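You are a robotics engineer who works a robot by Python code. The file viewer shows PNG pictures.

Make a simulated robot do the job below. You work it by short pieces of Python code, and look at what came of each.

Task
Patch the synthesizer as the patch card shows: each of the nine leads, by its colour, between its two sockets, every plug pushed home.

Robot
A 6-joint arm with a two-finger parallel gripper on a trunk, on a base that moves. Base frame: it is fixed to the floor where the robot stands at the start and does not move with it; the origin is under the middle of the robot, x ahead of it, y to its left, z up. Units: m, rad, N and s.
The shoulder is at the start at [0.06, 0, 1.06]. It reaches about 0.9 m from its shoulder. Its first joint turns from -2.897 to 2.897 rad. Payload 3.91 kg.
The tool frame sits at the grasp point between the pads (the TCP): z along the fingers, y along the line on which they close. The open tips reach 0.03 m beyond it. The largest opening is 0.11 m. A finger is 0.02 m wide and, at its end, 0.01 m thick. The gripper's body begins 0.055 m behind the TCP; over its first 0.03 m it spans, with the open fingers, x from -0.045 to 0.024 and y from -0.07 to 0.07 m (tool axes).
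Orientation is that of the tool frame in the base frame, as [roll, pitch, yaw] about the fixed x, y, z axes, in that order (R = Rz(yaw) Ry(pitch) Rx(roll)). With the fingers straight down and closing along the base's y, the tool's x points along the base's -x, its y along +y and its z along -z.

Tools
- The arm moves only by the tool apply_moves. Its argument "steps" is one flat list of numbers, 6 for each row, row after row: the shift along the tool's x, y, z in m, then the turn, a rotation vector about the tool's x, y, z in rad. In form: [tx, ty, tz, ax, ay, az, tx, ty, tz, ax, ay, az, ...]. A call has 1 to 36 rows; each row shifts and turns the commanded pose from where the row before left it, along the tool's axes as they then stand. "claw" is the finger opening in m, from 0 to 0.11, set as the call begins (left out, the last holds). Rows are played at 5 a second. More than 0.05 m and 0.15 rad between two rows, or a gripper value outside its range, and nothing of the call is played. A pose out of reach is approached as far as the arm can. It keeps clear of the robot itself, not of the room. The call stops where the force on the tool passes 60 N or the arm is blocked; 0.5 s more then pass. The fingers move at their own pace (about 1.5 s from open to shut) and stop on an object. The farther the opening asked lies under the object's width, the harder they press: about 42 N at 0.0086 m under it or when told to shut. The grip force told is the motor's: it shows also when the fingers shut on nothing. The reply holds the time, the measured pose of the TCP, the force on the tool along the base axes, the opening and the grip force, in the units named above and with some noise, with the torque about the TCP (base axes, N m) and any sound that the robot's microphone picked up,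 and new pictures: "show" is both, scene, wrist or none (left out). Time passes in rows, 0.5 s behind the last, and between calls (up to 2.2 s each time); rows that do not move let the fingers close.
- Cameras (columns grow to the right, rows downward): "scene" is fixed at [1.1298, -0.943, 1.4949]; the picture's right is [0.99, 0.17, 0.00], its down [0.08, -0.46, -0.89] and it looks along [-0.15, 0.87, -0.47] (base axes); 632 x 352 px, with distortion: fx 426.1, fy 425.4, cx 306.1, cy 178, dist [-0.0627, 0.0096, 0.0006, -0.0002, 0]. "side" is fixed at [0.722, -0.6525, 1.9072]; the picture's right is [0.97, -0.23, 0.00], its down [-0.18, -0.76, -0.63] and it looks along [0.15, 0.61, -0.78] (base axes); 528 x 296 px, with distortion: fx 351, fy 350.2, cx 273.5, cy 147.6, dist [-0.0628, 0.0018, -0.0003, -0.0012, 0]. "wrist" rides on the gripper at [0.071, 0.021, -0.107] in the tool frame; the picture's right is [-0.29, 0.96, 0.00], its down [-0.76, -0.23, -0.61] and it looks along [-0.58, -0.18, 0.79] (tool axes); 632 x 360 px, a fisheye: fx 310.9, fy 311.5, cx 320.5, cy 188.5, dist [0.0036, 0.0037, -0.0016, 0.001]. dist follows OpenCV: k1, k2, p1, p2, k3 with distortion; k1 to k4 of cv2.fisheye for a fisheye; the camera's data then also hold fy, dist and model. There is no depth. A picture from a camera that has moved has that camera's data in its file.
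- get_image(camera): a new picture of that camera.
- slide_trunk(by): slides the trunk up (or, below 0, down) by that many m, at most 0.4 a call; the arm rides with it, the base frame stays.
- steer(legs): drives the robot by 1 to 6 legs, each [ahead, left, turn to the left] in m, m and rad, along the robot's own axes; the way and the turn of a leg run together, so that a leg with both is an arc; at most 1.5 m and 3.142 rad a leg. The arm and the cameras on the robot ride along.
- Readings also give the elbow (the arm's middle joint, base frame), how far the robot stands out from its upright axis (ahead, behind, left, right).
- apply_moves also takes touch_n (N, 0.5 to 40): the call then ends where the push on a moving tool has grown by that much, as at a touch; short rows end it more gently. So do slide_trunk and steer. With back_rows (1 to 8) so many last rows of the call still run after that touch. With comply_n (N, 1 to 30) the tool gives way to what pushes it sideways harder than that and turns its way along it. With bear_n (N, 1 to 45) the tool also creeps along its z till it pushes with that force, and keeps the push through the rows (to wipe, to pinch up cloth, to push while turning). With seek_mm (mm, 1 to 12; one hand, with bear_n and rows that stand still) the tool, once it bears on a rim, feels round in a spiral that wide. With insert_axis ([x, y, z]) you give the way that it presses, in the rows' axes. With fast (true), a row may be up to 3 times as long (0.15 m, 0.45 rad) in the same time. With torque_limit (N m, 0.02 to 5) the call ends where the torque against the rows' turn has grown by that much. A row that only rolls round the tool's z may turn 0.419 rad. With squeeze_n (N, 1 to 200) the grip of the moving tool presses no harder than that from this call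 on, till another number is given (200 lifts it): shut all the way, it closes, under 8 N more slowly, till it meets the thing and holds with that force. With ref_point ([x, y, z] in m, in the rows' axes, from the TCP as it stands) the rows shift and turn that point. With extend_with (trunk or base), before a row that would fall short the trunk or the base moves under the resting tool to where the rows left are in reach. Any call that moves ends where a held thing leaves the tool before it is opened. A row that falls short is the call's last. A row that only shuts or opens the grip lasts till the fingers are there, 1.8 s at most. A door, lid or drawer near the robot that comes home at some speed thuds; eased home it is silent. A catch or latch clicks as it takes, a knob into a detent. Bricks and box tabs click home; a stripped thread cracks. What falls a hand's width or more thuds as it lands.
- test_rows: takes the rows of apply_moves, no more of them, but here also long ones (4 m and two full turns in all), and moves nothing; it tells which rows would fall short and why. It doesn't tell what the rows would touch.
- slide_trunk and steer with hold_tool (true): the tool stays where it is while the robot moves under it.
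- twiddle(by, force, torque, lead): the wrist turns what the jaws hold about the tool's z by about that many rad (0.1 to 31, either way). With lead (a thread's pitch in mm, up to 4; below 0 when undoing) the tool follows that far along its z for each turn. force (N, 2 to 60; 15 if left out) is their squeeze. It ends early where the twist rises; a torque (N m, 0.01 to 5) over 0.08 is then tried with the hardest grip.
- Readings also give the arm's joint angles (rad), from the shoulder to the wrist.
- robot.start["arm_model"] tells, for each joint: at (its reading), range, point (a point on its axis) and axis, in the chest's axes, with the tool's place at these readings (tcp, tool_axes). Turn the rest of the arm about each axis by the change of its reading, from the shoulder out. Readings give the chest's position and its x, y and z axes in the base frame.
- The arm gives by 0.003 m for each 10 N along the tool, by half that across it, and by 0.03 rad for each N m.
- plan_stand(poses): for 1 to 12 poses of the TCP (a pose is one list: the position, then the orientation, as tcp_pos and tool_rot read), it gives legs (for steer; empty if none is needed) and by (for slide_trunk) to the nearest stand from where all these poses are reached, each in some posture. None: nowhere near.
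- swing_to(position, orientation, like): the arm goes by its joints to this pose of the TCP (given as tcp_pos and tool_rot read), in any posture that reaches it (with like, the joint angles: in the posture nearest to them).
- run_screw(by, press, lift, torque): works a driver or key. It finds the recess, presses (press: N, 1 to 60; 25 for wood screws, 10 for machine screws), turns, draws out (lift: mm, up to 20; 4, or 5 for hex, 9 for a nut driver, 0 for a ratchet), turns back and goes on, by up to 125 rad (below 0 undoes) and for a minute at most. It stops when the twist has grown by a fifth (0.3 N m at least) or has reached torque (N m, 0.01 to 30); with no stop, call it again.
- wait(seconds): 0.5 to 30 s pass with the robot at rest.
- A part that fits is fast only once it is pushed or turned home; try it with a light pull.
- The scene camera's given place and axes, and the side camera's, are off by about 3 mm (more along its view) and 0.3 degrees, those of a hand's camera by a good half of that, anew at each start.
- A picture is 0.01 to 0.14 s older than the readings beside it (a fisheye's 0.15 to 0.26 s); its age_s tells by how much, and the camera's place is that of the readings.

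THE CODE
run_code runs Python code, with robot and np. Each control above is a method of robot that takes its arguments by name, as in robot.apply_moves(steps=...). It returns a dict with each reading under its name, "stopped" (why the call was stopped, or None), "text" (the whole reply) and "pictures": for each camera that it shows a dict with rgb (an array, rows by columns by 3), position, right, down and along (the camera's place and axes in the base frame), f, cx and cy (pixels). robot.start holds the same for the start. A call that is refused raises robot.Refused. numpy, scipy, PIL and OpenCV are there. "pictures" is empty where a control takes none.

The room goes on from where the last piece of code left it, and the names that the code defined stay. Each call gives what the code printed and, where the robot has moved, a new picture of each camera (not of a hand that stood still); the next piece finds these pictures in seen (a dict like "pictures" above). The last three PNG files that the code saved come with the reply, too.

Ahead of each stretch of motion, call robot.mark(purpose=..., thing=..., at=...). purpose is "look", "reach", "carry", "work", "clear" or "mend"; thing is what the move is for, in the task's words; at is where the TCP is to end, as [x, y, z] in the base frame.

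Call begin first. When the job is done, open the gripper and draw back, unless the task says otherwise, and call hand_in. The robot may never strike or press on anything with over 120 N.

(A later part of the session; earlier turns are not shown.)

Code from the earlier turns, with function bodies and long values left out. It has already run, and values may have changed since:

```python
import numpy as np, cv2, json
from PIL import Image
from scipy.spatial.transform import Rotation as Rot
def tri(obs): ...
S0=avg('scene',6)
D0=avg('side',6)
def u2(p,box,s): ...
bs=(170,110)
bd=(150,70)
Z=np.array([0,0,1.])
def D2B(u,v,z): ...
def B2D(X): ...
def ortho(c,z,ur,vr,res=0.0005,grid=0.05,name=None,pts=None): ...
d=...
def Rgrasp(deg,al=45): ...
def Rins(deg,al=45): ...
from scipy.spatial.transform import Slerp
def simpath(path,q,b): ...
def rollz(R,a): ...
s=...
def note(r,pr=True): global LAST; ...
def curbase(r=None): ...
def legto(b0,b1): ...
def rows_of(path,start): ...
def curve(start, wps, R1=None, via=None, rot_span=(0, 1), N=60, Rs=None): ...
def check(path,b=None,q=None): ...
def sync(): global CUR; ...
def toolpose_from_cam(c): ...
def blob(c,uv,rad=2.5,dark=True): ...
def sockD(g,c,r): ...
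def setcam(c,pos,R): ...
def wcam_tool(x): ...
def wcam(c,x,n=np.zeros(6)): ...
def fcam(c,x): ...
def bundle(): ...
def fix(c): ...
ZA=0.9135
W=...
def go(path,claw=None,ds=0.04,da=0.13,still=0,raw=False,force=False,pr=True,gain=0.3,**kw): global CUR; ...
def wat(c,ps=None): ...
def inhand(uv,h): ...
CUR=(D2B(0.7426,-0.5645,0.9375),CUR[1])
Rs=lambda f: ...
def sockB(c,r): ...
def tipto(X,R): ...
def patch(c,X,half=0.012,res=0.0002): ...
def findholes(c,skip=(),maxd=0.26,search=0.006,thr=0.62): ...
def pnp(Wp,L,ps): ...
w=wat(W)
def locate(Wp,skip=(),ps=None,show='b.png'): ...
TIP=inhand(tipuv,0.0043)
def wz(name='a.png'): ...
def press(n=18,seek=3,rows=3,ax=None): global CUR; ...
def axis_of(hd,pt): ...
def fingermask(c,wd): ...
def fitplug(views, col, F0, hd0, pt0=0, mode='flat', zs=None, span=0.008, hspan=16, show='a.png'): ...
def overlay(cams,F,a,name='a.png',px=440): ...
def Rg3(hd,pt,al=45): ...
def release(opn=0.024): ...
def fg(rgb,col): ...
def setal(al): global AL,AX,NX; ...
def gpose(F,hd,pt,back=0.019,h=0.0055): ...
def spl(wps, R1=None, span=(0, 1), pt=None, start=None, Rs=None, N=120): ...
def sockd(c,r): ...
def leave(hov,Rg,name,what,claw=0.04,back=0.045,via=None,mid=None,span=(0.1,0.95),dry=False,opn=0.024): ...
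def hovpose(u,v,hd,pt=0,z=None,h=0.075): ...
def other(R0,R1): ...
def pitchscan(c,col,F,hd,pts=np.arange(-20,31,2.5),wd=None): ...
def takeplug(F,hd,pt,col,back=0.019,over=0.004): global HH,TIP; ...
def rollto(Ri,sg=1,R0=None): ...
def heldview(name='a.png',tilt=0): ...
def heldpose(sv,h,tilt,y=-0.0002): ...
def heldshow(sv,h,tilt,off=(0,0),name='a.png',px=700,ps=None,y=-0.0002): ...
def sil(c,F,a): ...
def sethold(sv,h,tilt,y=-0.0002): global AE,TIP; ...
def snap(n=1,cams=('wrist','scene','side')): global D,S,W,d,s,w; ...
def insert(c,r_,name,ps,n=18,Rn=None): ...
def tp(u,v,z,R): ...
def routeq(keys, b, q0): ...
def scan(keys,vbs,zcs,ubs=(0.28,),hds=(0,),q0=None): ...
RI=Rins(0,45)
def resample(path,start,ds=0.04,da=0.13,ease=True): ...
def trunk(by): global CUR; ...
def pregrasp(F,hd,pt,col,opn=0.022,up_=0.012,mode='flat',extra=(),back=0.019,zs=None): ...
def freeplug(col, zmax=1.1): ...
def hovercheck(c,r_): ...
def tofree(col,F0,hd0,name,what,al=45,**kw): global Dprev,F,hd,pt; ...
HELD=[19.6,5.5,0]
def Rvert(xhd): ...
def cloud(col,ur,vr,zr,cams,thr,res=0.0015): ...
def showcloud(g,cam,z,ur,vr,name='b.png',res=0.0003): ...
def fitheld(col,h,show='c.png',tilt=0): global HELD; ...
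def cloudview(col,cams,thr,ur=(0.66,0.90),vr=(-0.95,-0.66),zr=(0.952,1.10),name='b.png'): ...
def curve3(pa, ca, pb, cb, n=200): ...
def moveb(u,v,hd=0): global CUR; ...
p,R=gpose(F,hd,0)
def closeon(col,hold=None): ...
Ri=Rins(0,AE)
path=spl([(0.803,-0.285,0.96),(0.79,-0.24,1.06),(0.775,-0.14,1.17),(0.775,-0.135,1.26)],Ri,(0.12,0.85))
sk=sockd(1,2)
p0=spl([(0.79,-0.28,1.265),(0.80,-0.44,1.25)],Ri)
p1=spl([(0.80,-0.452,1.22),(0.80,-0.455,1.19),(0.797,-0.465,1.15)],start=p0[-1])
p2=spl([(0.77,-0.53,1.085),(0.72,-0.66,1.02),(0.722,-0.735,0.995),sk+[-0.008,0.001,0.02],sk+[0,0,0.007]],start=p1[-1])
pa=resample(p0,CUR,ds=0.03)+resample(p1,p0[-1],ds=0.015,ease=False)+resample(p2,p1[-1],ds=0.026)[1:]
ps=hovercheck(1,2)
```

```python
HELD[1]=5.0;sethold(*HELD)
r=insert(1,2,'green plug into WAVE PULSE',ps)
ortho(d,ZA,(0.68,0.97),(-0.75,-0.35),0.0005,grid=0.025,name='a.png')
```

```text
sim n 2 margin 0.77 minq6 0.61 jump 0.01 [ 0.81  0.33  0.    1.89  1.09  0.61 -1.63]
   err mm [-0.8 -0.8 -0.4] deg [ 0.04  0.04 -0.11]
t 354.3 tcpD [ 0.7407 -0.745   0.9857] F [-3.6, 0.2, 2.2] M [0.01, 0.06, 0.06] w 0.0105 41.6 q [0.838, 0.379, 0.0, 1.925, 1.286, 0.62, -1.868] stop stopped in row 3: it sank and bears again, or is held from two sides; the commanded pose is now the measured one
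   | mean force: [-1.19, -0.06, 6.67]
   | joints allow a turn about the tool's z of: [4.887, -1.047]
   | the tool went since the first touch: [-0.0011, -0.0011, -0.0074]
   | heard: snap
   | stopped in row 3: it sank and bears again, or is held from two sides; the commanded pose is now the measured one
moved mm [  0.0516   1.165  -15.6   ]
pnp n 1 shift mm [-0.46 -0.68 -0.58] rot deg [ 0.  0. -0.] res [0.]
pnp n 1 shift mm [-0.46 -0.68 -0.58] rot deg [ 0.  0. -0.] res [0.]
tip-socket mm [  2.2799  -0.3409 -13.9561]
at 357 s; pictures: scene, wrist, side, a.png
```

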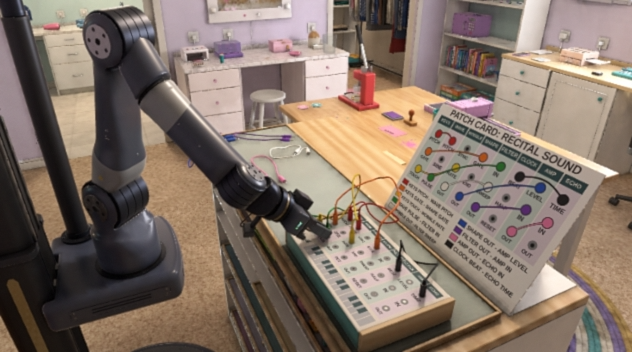

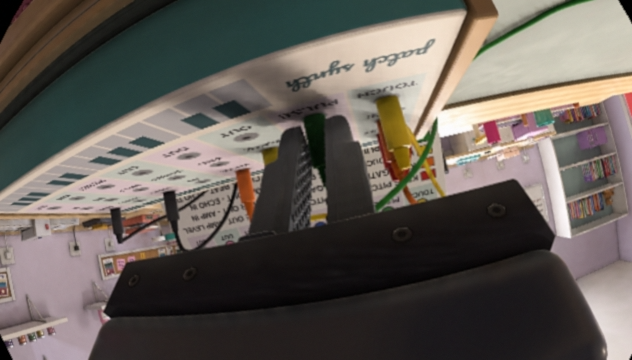

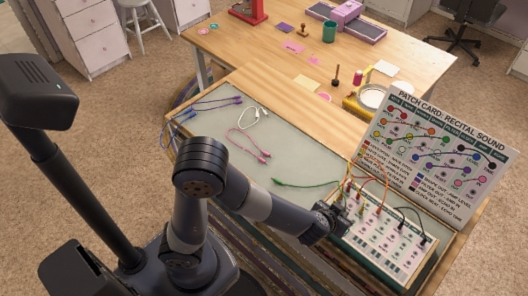

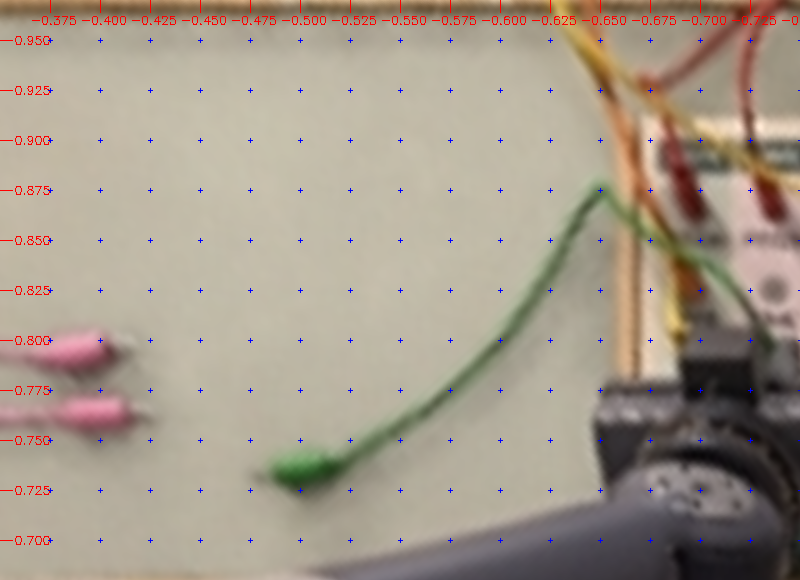

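```python
tofree('green',(0.734,-0.487),98,'green lead, second plug','green plug in WAVE PULSE',al=46,mid=[CUR[0]-0.08*CUR[1][:,2]+0.03*Z,D2B(0.70,-0.55,1.10)])
```

```text
plug front [ 0.7322 -0.4897  0.9135] heading 100.9 pitch 0.0 score 15.4
sim n 20 margin 0.42 minq6 0.64 jump 0.31 [0.39 0.54 0.   1.55 0.64 1.57 0.81]
sim n 1 margin 0.73 minq6 0.61 jump 0.01 [ 0.83  0.38  0.    1.93  1.29  0.61 -1.86]
   err mm [-2.1 -1.  -0.4] deg [0.13 0.09 0.06]
sim n 20 margin 0.42 minq6 0.64 jump 0.31 [0.39 0.55 0.   1.55 0.64 1.57 0.81]
t 363.7 tcpD [ 0.7373 -0.523   1.011 ] F [-0.2, 0.7, -0.3] M [0.02, 0.0, 0.0] w 0.0405 0.1 q [0.401, 0.545, 0.0, 1.548, 0.639, 1.569, 0.805] stop None
   | joints allow a turn about the tool's z of: [2.094, -3.665]
   err mm [-1.2 -0.7  0.3] deg [-0.02 -0.05 -0.01]
plug front [ 0.7198 -0.4895  0.9135] heading 76.2 pitch 0.0 score 10.3
[[27.5, 18.59, 0.31, 1.58], [25.0, 18.47, 0.43, 1.41], [22.5, 17.98, 0.52, 1.18], [30.0, 17.76, 0.16, 1.79]]
[[30.0, 18.89, 3.5, -2.12], [27.5, 18.5, 3.46, -2.3], [25.0, 18.07, 3.63, -2.34], [22.5, 17.65, 3.63, -2.45]]
at 366 s; pictures: scene, wrist, side, a.png
```

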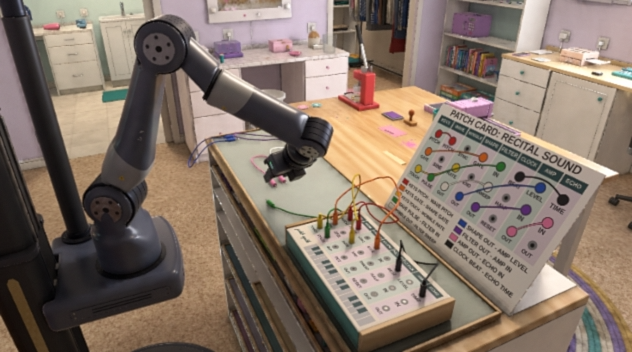

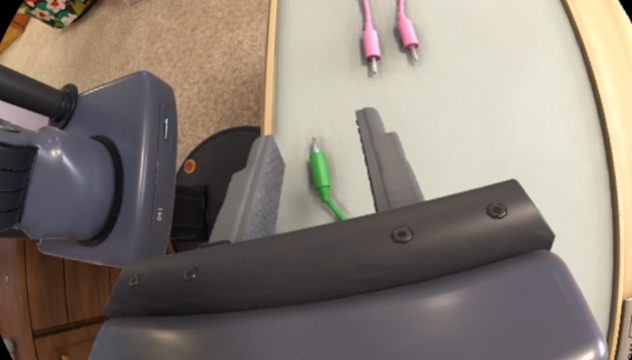

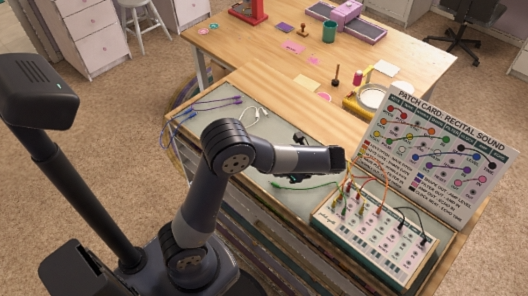

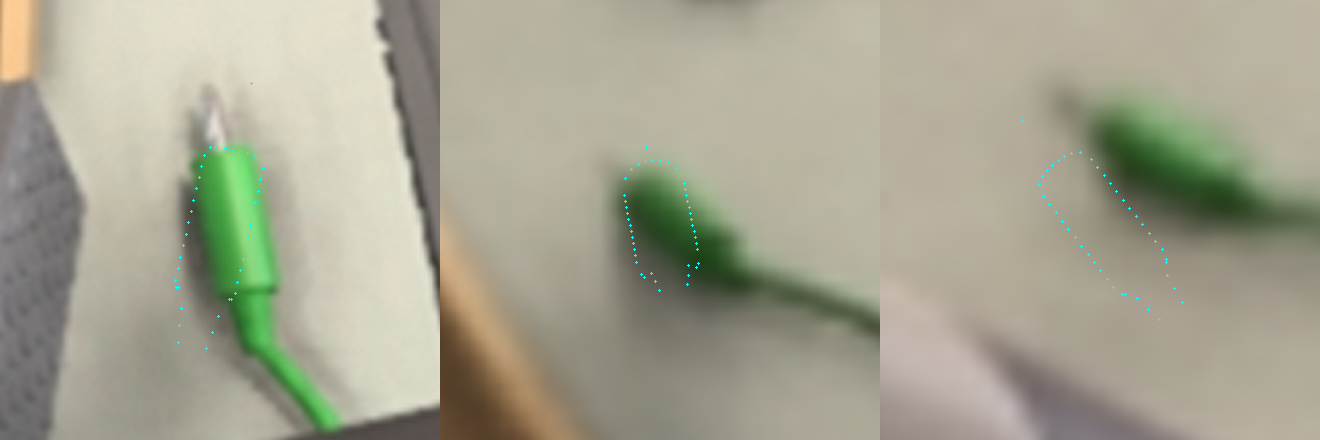

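```python
F,hd,pt=fitplug([(w,0.04)],'green',(0.72,-0.489,ZA),99,0,'flat',span=0.002,hspan=8,show=None)
snap(cams=('wrist',));F,hd,pt=fitplug([(w,0.04)],'green',B2D(F),hd,0,'flat',span=0.004,hspan=8,show=None)
F1,hd1,pt=pregrasp(F,hd,0,'green')
if np.linalg.norm(F1-F)<0.003 and abs(hd1-hd)<4: F,hd=F1,hd1;print(takeplug(F,hd,0,'green'))
```

```text
plug front [ 0.7178 -0.4896  0.9135] heading 99.4 pitch 0.0 score 26.1
plug front [ 0.7162 -0.4898  0.9135] heading 99.6 pitch 0.0 score 25.8
sim n 5 margin 0.46 minq6 1.41 jump 0.05 [0.41 0.62 0.   1.67 0.66 1.41 0.69]
   err mm [ 0.1 -0.1 -0.8] deg [-0.29 -0.02  0.04]
plug front [ 0.7156 -0.4918  0.9135] heading 100.0 pitch 0.0 score 22.1
sim n 9 margin 0.6 minq6 1.38 jump 0.01 [0.42 0.66 0.   1.67 0.65 1.38 0.66]
t 369.6 tcpD [ 0.7214 -0.5252  0.9368] F [0.7, -0.7, 3.2] M [0.02, 0.01, 0.0] w 0.0214 0.1 q [0.424, 0.653, 0.0, 1.665, 0.651, 1.398, 0.663] stop stopped in row 7: the force on the tool changed by as much as was asked; the commanded pose now lies on the row's line, as far along as the tool got
   | joints allow a turn about the tool's z of: [2.269, -3.665]
   | stopped in row 7: the force on the tool changed by as much as was asked; the commanded pose now lies on the row's line, as far along as the tool got
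   err mm [ 0.  -0.6  4.6] deg [0.2  0.22 0.17]
touch at mm 1.0068221941192945
sim n 1 margin 0.61 minq6 1.4 jump 0.01 [0.42 0.65 0.   1.67 0.65 1.4  0.67]
t 370.8 tcpD [ 0.7212 -0.525   0.9368] F [0.8, -0.3, 2.0] M [0.04, -0.01, -0.02] w 0.0102 41.9 q [0.424, 0.651, 0.0, 1.667, 0.653, 1.398, 0.663] stop None
   | mean force: [0.66, -0.13, 2.09]
   | joints allow a turn about the tool's z of: [2.269, -3.665]
   err mm [-0.2 -0.6  0.1] deg [ 0.21  0.16 -0.09]
held: front 19.9 mm, y -0.02 mm, yaw -0.0 deg, score 8.3
True
at 371 s; pictures: scene, wrist, side, a.png, c.png
```

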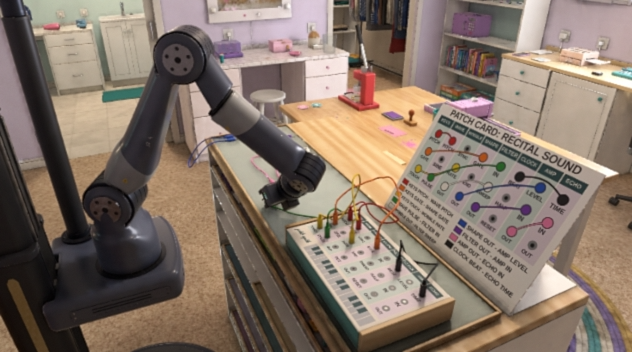

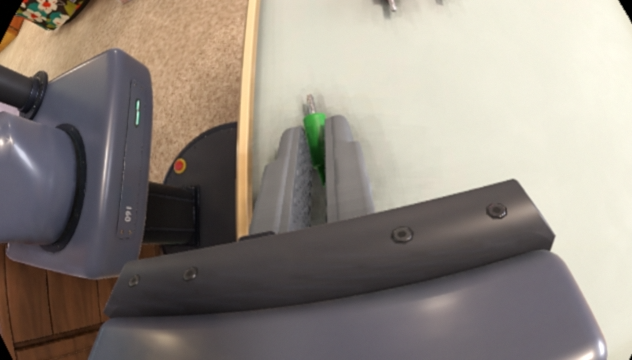

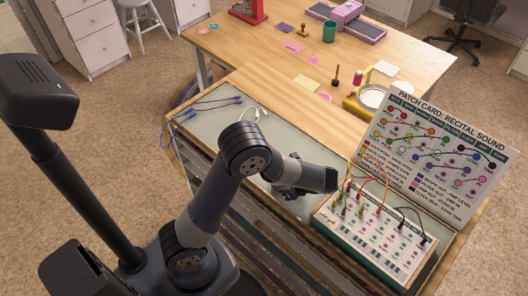

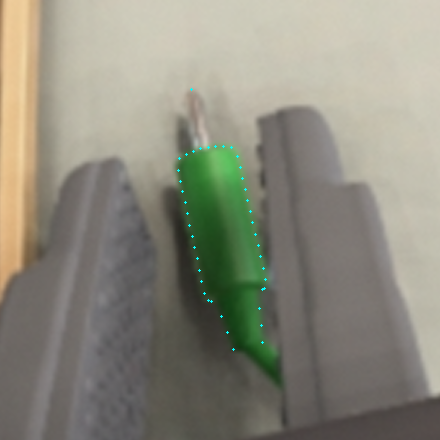

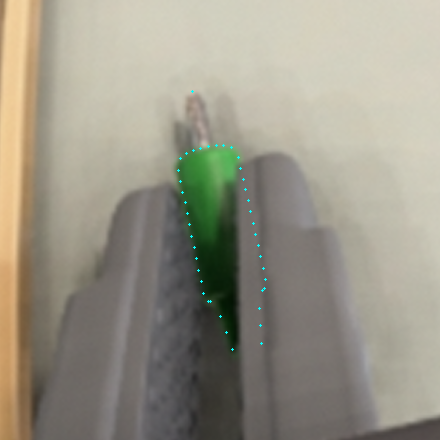

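```python
HELD[1]=5.1;sethold(*HELD);Ri=Rins(0,AE);sk=sockd(4,0)
path=spl([(0.715,-0.495,0.98),(0.70,-0.59,1.12),(0.705,-0.76,1.20),(0.79,-0.91,1.16),(0.92,-0.905,1.11),(0.945,-0.865,1.06)],Ri,(0.04,0.42))
robot.mark(purpose='carry',thing='green lead, second plug to FILTER IN',at=list(map(float,sockB(4,0)-Ri@TIP)))
r=go(path,ds=0.033,still=1);snap()
def look2(sb=(290,170,450,310),db=(310,150,450,270),name='a.png',h=640):
    a=S['rgb'][sb[1]:sb[3],sb[0]:sb[2]];b=D['rgb'][db[1]:db[3],db[0]:db[2]]
    Image.fromarray(np.hstack([cv2.resize(x,(int(x.shape[1]*h/x.shape[0]),h),interpolation=cv2.INTER_CUBIC) for x in(a,b)])).save(name)
look2()
```

```text
sim n 33 margin 0.53 minq6 0.96 jump 0.21 [ 0.72  0.74  0.    0.9   0.59  0.96 -0.93]
t 377.7 tcpD [ 0.9221 -0.8647  1.108 ] F [-0.5, -0.1, 0.5] M [0.0, -0.02, 0.01] w 0.0103 41.8 q [0.723, 0.735, 0.0, 0.911, 0.597, 0.953, -0.935] stop None
   | joints allow a turn about the tool's z of: [3.84, -2.094]
   err mm [-0.3  0.1  0.2] deg [ 0.01 -0.2  -0.22]
at 378 s; pictures: scene, wrist, side, a.png
```

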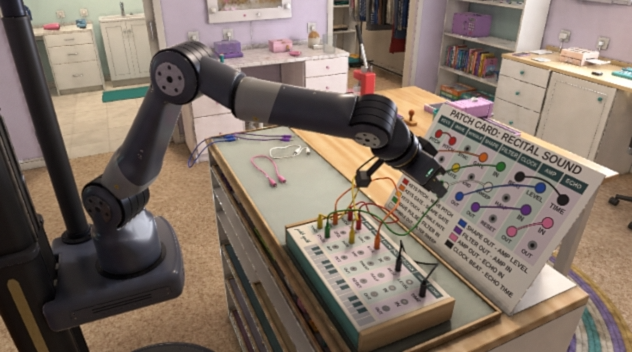

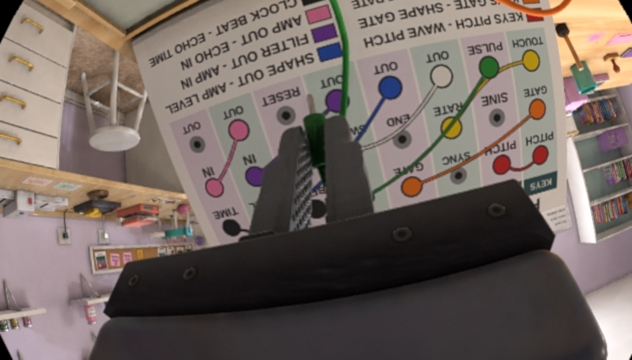

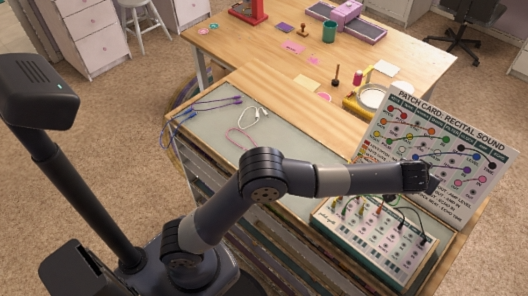

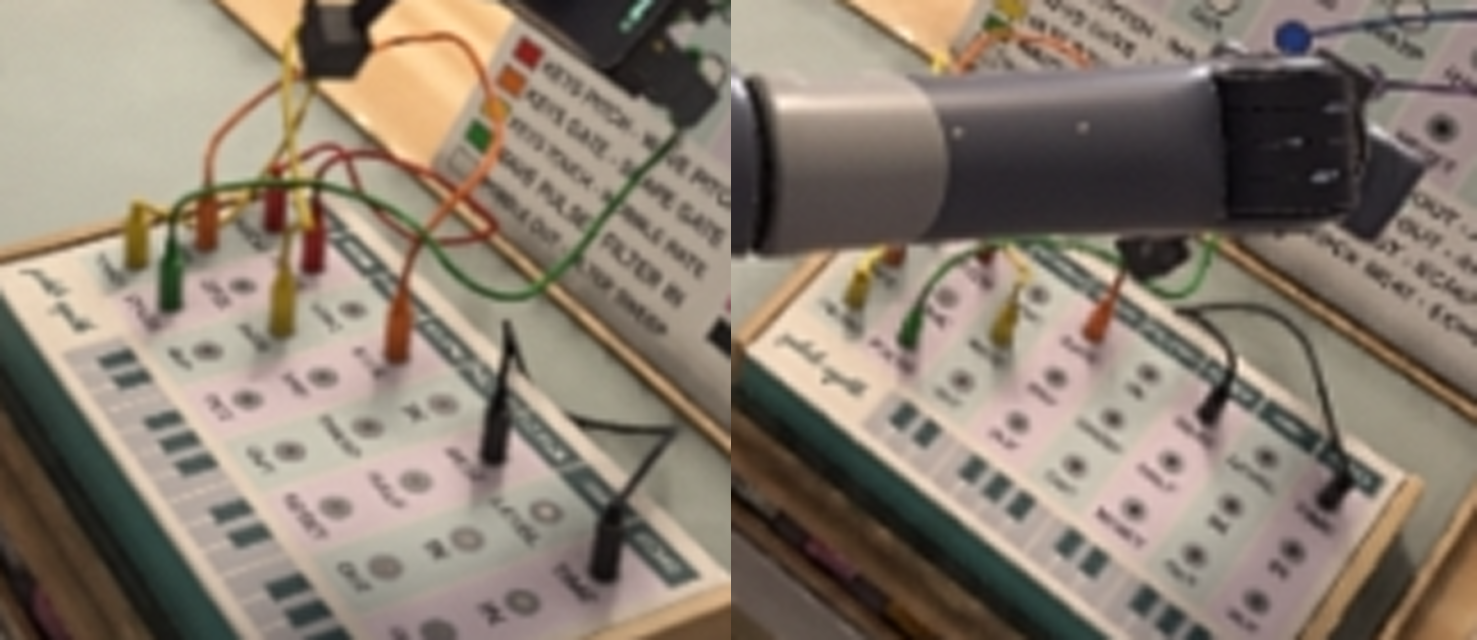

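```python
path=spl([(0.945,-0.857,1.01),(0.915,-0.854,0.99),(0.87,-0.856,0.985),sk+[0.003,0,0.018],sk+[0,0,0.007]])
r=go(path,ds=0.02,still=2);ps=hovercheck(4,0);look2(name='c.png',h=520)
```

```text
sim n 11 margin 0.89 minq6 0.75 jump 0.07 [ 0.86  0.63  0.    1.41  0.87  0.75 -1.41]
t 380.7 tcpD [ 0.8161 -0.8599  1.0095] F [0.2, -0.1, 0.5] M [0.01, 0.01, 0.01] w 0.0103 42.7 q [0.864, 0.628, 0.0, 1.403, 0.876, 0.756, -1.412] stop None
   | mean force: [-0.29, 0.24, 0.12]
   | joints allow a turn about the tool's z of: [4.363, -1.571]
   err mm [-0.6 -0.5  1.2] deg [ 0.01 -0.14 -0.16]
pnp n 11 shift mm [-1.23 -1.03 -0.14] rot deg [-0.01 -0.17  0.04] res [0.2 0.2 0.2 0.1 0.5 0.2 0.2 0.1 0.1 0.  0.1]
pnp n 11 shift mm [-1.18 -1.08 -0.13] rot deg [ 0.03 -0.15  0.05] res [0.1 0.1 0.2 0.1 0.7 0.1 0.2 0.3 0.  0.1 0. ]
tip-socket mm [-1.2075 -1.2188  7.3167]
at 381 s; pictures: scene, wrist, side, b.png, a.png, c.png
```

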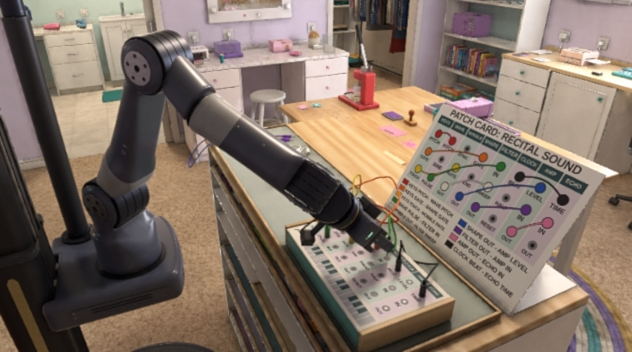

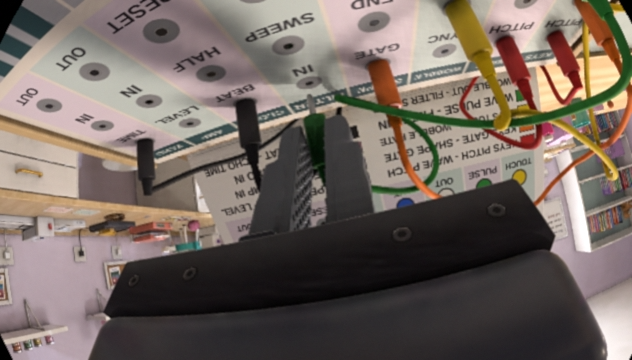

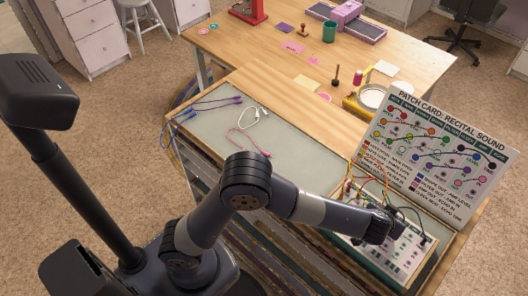

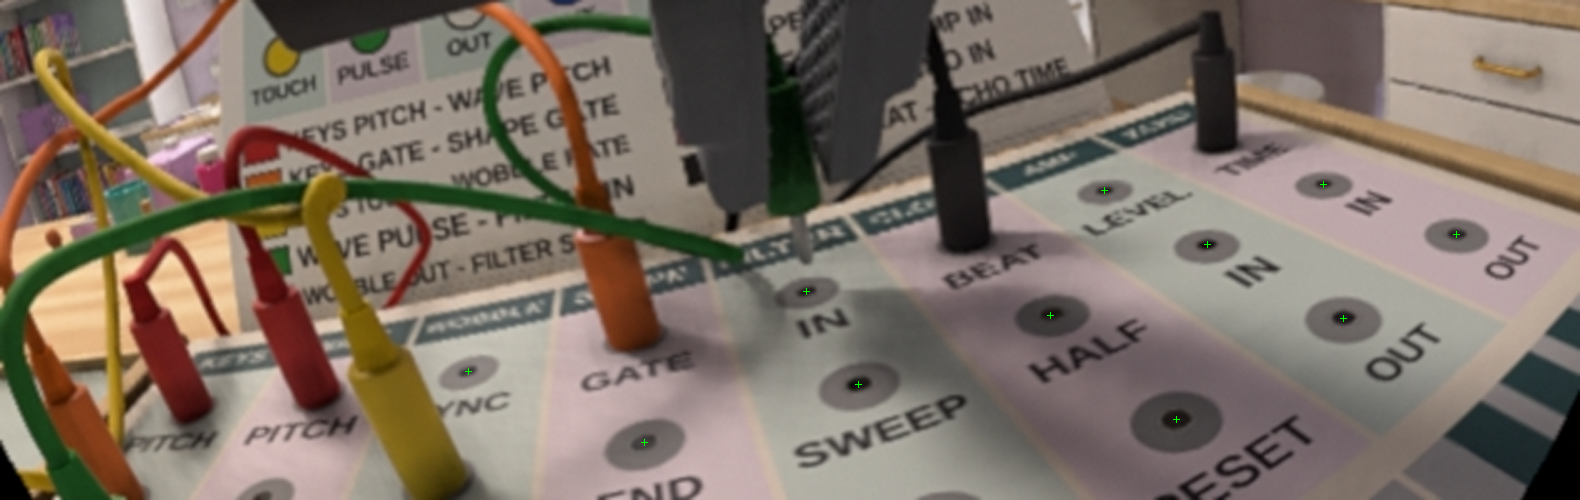

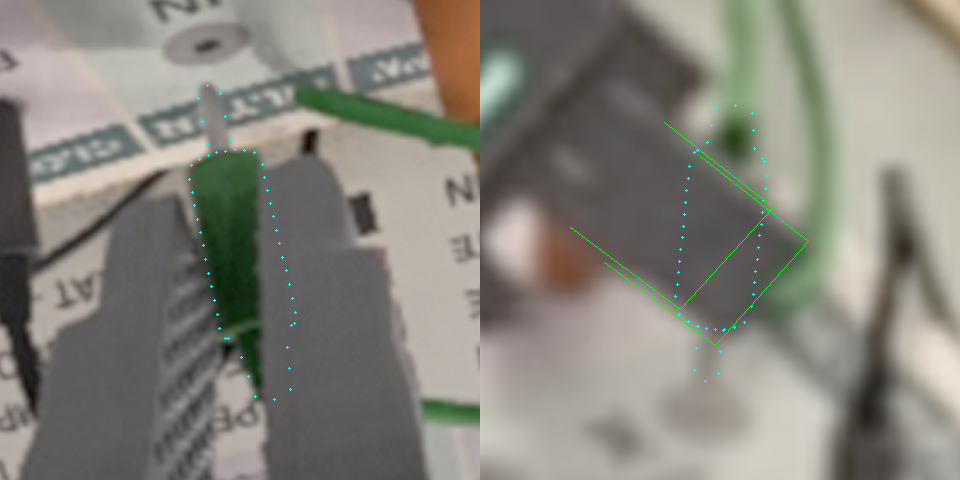

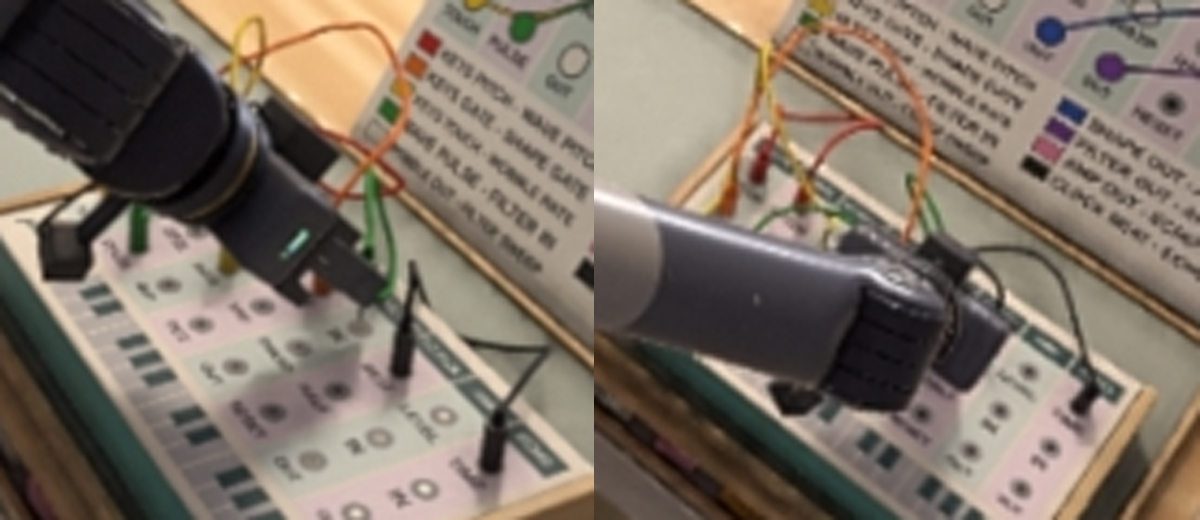

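```python
r=insert(4,0,'green plug into FILTER IN',ps)
a=ortho(d,ZA,(0.70,0.98),(-0.45,0.0),0.0006,grid=0.05);b=ortho(s,ZA,(0.70,0.98),(-0.45,0.0),0.0006,grid=0.05);Image.fromarray(np.hstack([a,b])).save('a.png')
```

```text
sim n 2 margin 1.24 minq6 0.74 jump 0.02 [ 0.85  0.64  0.    1.41  0.89  0.74 -1.42]
   err mm [ 0.2 -0.7 -0.1] deg [ 0.   -0.1  -0.11]
t 385.9 tcpD [ 0.8141 -0.8599  0.9864] F [-3.2, 0.8, 2.0] M [0.0, 0.09, 0.02] w 0.0102 42.0 q [0.876, 0.665, 0.0, 1.447, 1.023, 0.723, -1.578] stop stopped in row 3: it sank and bears again, or is held from two sides; the commanded pose is now the measured one
   | mean force: [-1.36, 0.15, 7.08]
   | joints allow a turn about the tool's z of: [4.538, -1.396]
   | the tool went since the first touch: [-0.0012, -0.0012, -0.0071]
   | heard: snap
   | stopped in row 3: it sank and bears again, or is held from two sides; the commanded pose is now the measured one
moved mm [ -3.7135  -0.8998 -15.3   ]
pnp n 5 shift mm [ 0.35  0.24 -0.09] rot deg [-0.11  0.   -0.15] res [0.1 0.2 0.4 0.3 0.1]
pnp n 7 shift mm [ 0.35  0.25 -0.11] rot deg [-0.11 -0.07 -0.05] res [0.2 0.3 0.  0.4 0.1 0.2 0.1]
tip-socket mm [  0.3795  -0.0576 -13.6744]
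at 386 s; pictures: scene, wrist, side, a.png
```

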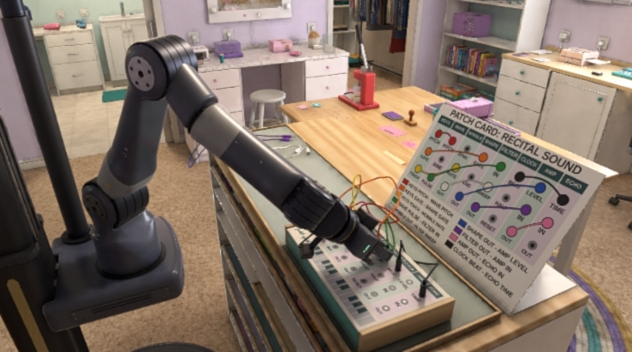

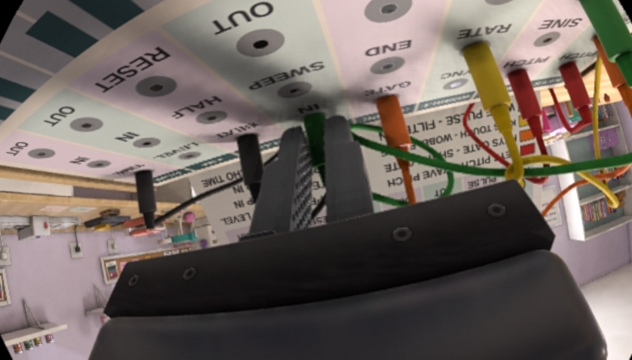

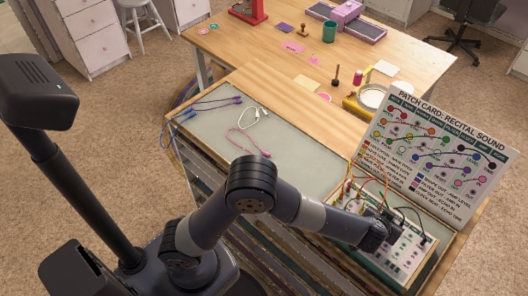

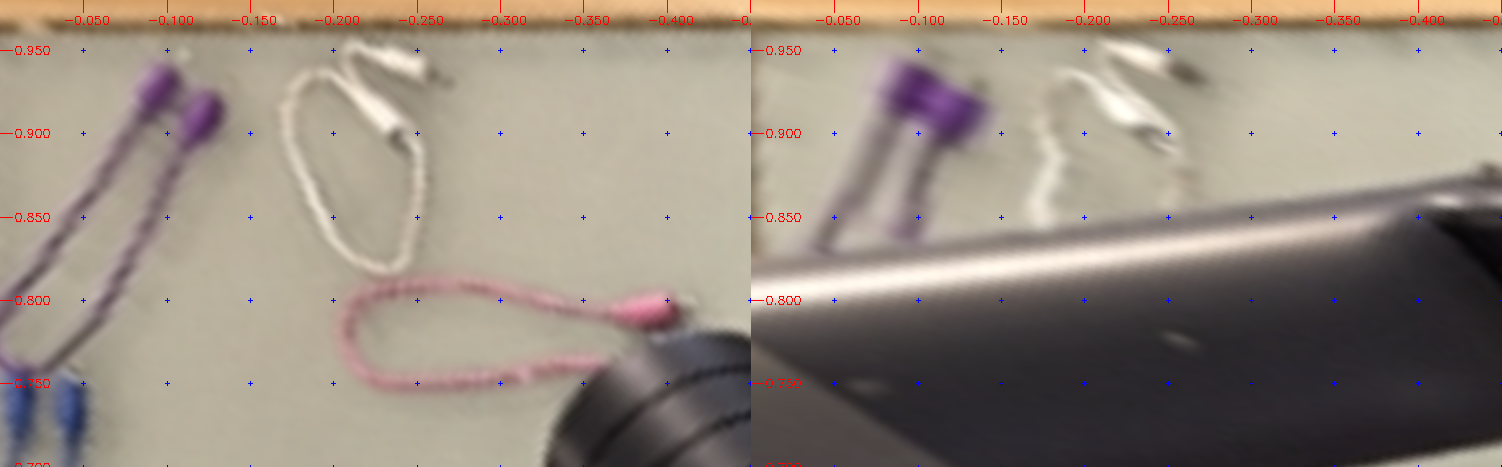

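```python
print('blue loop tip',B2D(tri([(fix(S0),u2((78,228),bs,4)),(fix(D0),u2((58,312),bd,4))])[0]))
setal(45);hov,Rg=hovpose(0.943,-0.238,-106)
kw_=[(hov+0.1*Z,Rg),(hov-0.075*Z,Rg),tp(0.88,-0.27,1.1,Rgrasp(-90)),tp(0.84,-0.30,1.26,RI)]
scan(kw_,(-0.2,-0.25,-0.3),(1.02,),ubs=(0.3,0.315),q0=np.array([0,0.6,0,1.3,-0.6,1.3,-1]))
```

```text
blue loop tip [ 0.5846 -0.0304  0.8321]
0.3 0 -0.2 z1.02 m0.07 s1.11 j0.12
0.3 0 -0.25 z1.02 m-0.02 s1.08 j0.14
0.3 0 -0.3 z1.02 m-1.63 s2.35 j0.34
0.315 0 -0.2 z1.02 m0.10 s1.11 j0.11
0.315 0 -0.25 z1.02 m0.02 s1.09 j0.11
0.315 0 -0.3 z1.02 m-0.08 s1.08 j0.14
at 386 s; pictures: none, as the robot has not moved
```

```python
def rise(what,top,R1=None,back=0.045,claw=0.04,opn=0.024,mid=None):
    b0=CUR[0]-back*CUR[1][:,2]
    full=curve(CUR,[b0],N=5)+curve((b0,CUR[1]),(mid or [b0-0.06*CUR[1][:,2]+0.02*Z])+[top],R1,rot_span=(0.2,1))
    qq,w_,s_,j=check(resample(full,CUR));assert qq is not None and w_>0.05 and j<0.8
    robot.mark(purpose='clear',thing=what,at=list(map(float,top)));release(opn)
    return go(full,claw=claw)
setal(43);hov,Rg=hovpose(0.943,-0.238,-106)
Rmid=Slerp([0,1],Rot.from_matrix([CUR[1],Rg]))(0.35).as_matrix()
rise('green plug in FILTER IN',D2B(0.72,-0.72,1.15),Rmid)
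snap(cams=('scene','side'));look2()
robot.mark(purpose='reach',thing='white lead, first plug',at=list(map(float,hov-0.075*Z)))
moveb(0.315,-0.18)
r=go(curve(CUR,[D2B(0.85,-0.30,1.05),hov],Rg,rot_span=(0,0.9)),claw=0.05,still=2);snap()
ortho(w,ZA,(0.86,0.99),(-0.32,-0.17),0.0002,grid=0.01,name='b.png')
```

```text
sim n 10 margin 0.83 minq6 0.74 jump 0.16 [ 0.62  0.12  0.    1.49  0.14  1.17 -1.11]
sim n 1 margin 1.2 minq6 0.72 jump 0.01 [ 0.88  0.66  0.    1.45  1.03  0.72 -1.58]
   err mm [ 1.6  0.5 -2. ] deg [0. 0. 0.]
sim n 10 margin 0.83 minq6 0.74 jump 0.16 [ 0.62  0.13  0.    1.49  0.14  1.17 -1.11]
t 390.7 tcpD [ 0.7211 -0.7191  1.1507] F [0.2, 0.6, 0.2] M [0.02, 0.02, 0.02] w 0.0397 0.1 q [0.618, 0.127, 0.0, 1.489, 0.143, 1.169, -1.114] stop None
   | joints allow a turn about the tool's z of: [4.014, -1.745]
   err mm [1.1 0.9 0.7] deg [-0.04 -0.12 -0.13]
t 392.9 tcpD [ 0.7369 -0.4053  1.1503] F [-0.9, 0.1, -0.9] M [-0.03, -0.02, 0.01] w 0.0397 0.0 q [0.62, 0.129, 0.0, 1.489, 0.143, 1.168, -1.114] stop None
base [ 0.3179 -0.1781  0.    ] -0.38303944143842245
sim n 13 margin 0.28 minq6 1.17 jump 0.11 [-0.15  0.99  0.    0.75 -0.68  1.73 -1.14]
t 396.6 tcpD [ 0.946  -0.2257  1.012 ] F [0.0, -0.1, -0.2] M [0.01, 0.02, 0.02] w 0.0501 0.0 q [-0.148, 0.984, 0.0, 0.752, -0.682, 1.73, -1.143] stop None
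   | mean force: [0.0, -0.15, -0.08]
   | joints allow a turn about the tool's z of: [4.014, -1.745]
   err mm [-0.6 -0.   0.6] deg [-0.27 -0.01 -0.04]
at 397 s; pictures: scene, wrist, side, a.png, b.png
```

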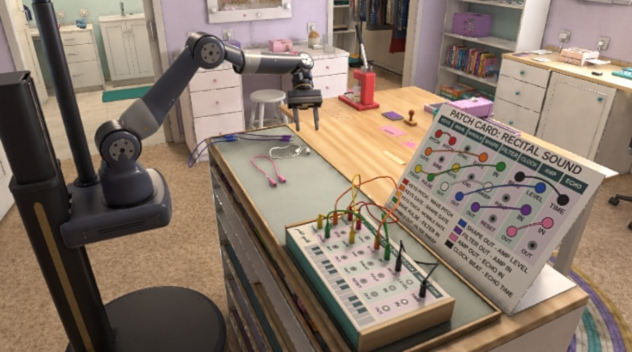

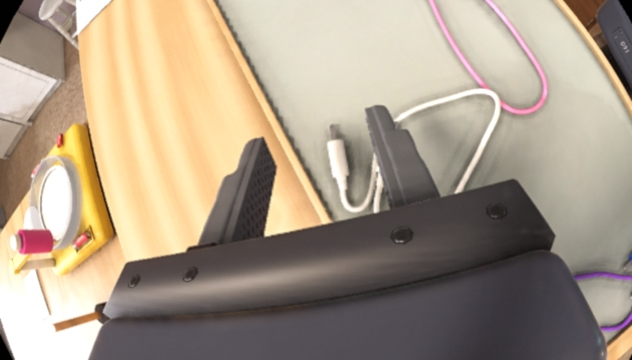

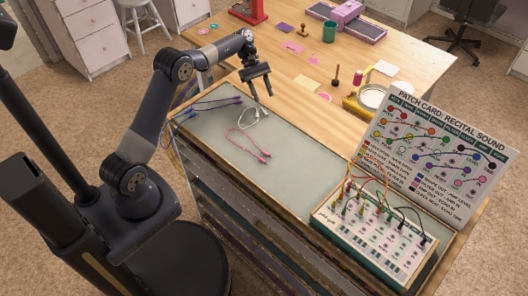

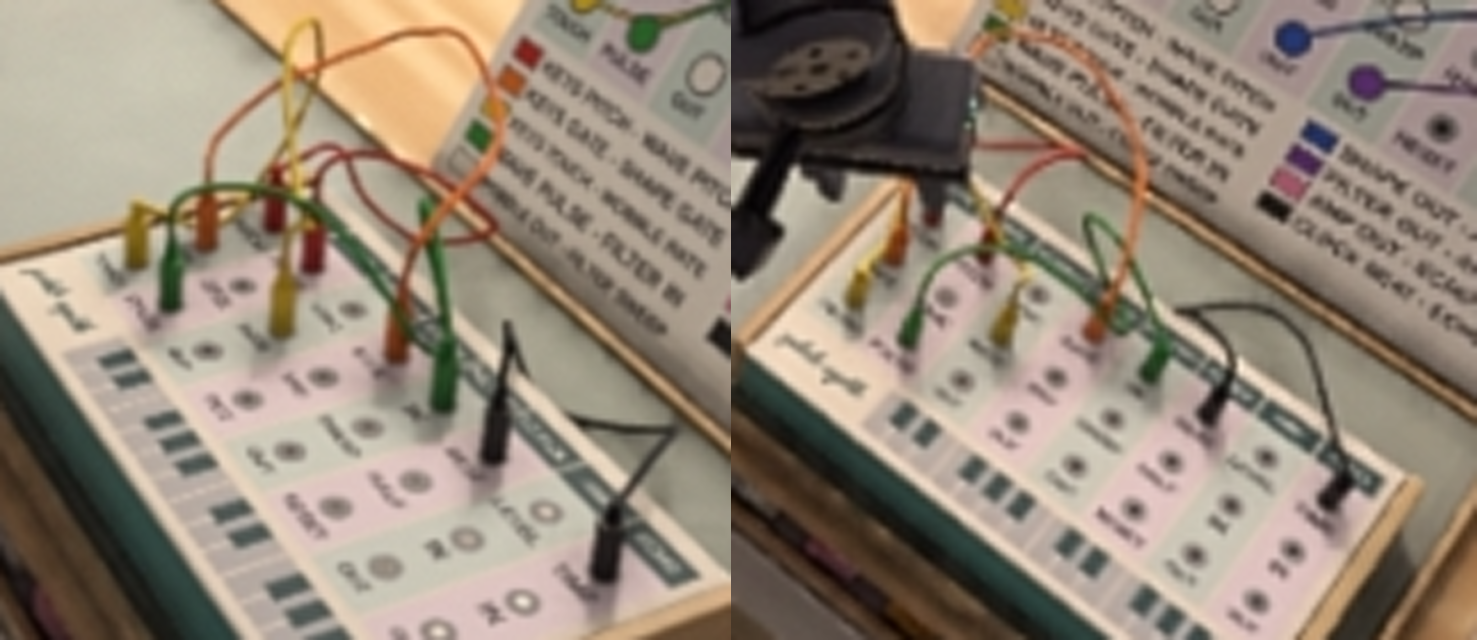

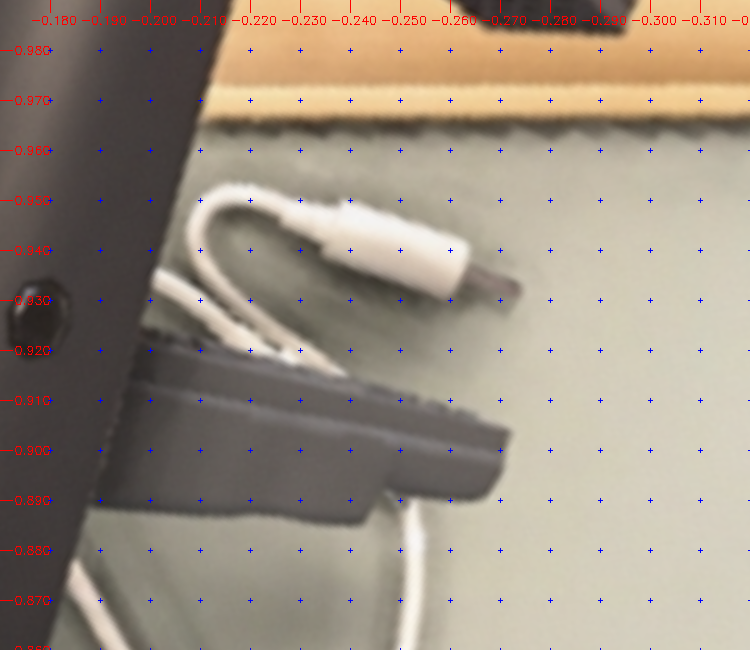

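```python
F,hd,pt=fitplug([(w,0.05)],'white',(0.936,-0.262,ZA),-110,0,'flat',span=0.002,hspan=0,show=None)
for c in(s,d): pitchscan(c,'white',F,hd)
overlay([w,s,d],F,axis_of(hd,0),'b.png')
F1,hd1,pt=pregrasp(F,hd,0,'white',opn=0.019)
```

```text
plug front [ 0.9364 -0.261   0.9135] heading -108.8 pitch 0.0 score 32.7
[[-12.5, 32.31, -0.1, -3.13], [-15.0, 32.29, -0.13, -3.38], [-10.0, 32.13, -0.1, -2.94], [-17.5, 31.97, -0.12, -3.46]]
[[-2.5, 29.35, -1.1, -1.85], [-5.0, 29.33, -1.06, -1.9], [0.0, 29.22, -1.17, -1.83], [-7.5, 29.21, -0.96, -1.9]]
sim n 5 margin 0.29 minq6 1.66 jump 0.04 [-0.14  1.07  0.    0.78 -0.66  1.66 -1.04]
   err mm [ 0.1  1.9 -1.9] deg [0.12 0.32 0.01]
plug front [ 0.9365 -0.2594  0.9135] heading -107.7 pitch 0.0 score 20.9
at 398 s; pictures: scene, wrist, side, b.png, a.png
```

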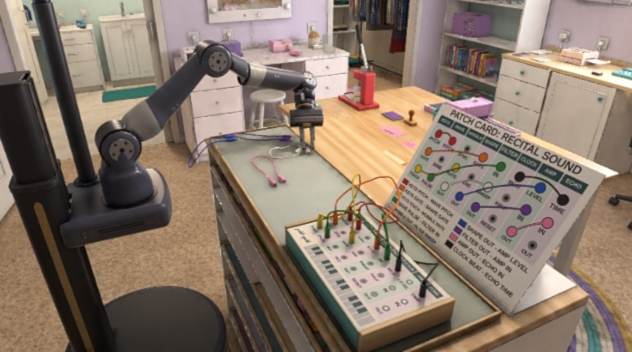

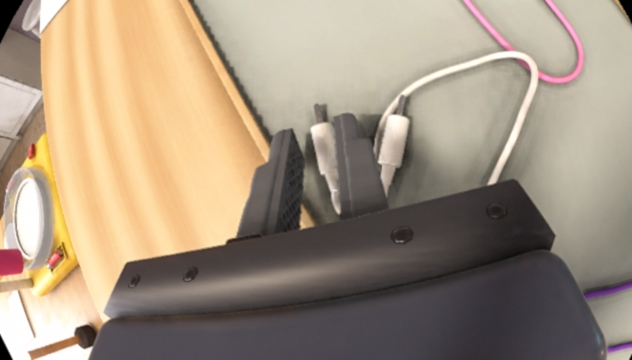

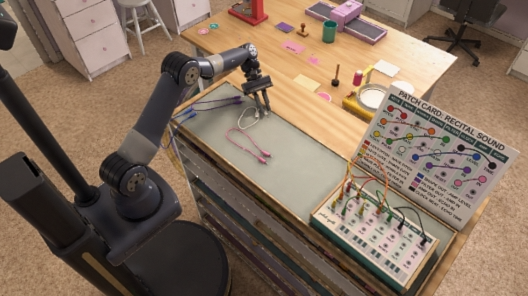

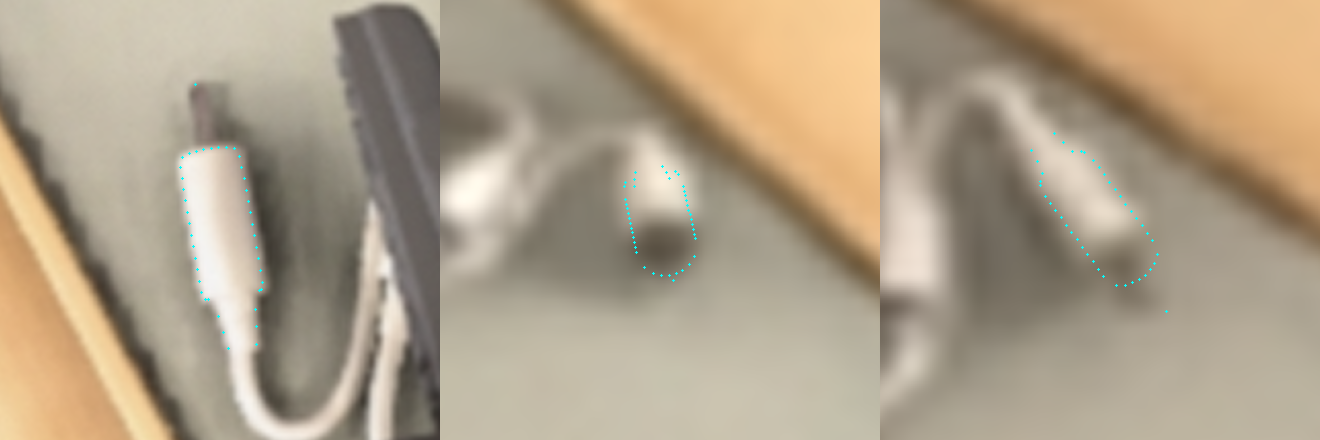

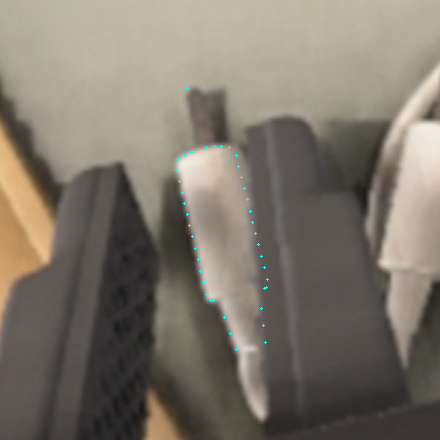

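```python
import inspect
snap()
from PIL import Image
print(type(W),type(w))
try:
    print(w.keys())
except Exception as e: print(e)
Image.fromarray(w['rgb']).resize((1264,720),Image.BICUBIC).save('a.png')
Image.fromarray(d['rgb']).resize((1584,888),Image.BICUBIC).save('b.png')
Image.fromarray(s['rgb']).resize((1580,880),Image.BICUBIC).save('c.png')
print(CUR, B2D(F1))
import dis
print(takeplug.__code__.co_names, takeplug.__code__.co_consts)
```

```text
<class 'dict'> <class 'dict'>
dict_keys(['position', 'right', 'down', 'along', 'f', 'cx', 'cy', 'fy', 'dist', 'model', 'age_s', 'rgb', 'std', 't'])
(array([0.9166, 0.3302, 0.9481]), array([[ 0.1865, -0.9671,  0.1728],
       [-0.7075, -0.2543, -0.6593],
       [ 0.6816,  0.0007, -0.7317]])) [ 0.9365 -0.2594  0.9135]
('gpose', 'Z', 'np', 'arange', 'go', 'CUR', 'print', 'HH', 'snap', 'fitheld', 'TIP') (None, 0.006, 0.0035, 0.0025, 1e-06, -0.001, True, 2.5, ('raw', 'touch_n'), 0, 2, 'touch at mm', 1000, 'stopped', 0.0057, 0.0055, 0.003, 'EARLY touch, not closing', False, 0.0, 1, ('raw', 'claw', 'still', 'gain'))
at 398 s; pictures: a.png, b.png, c.png
```

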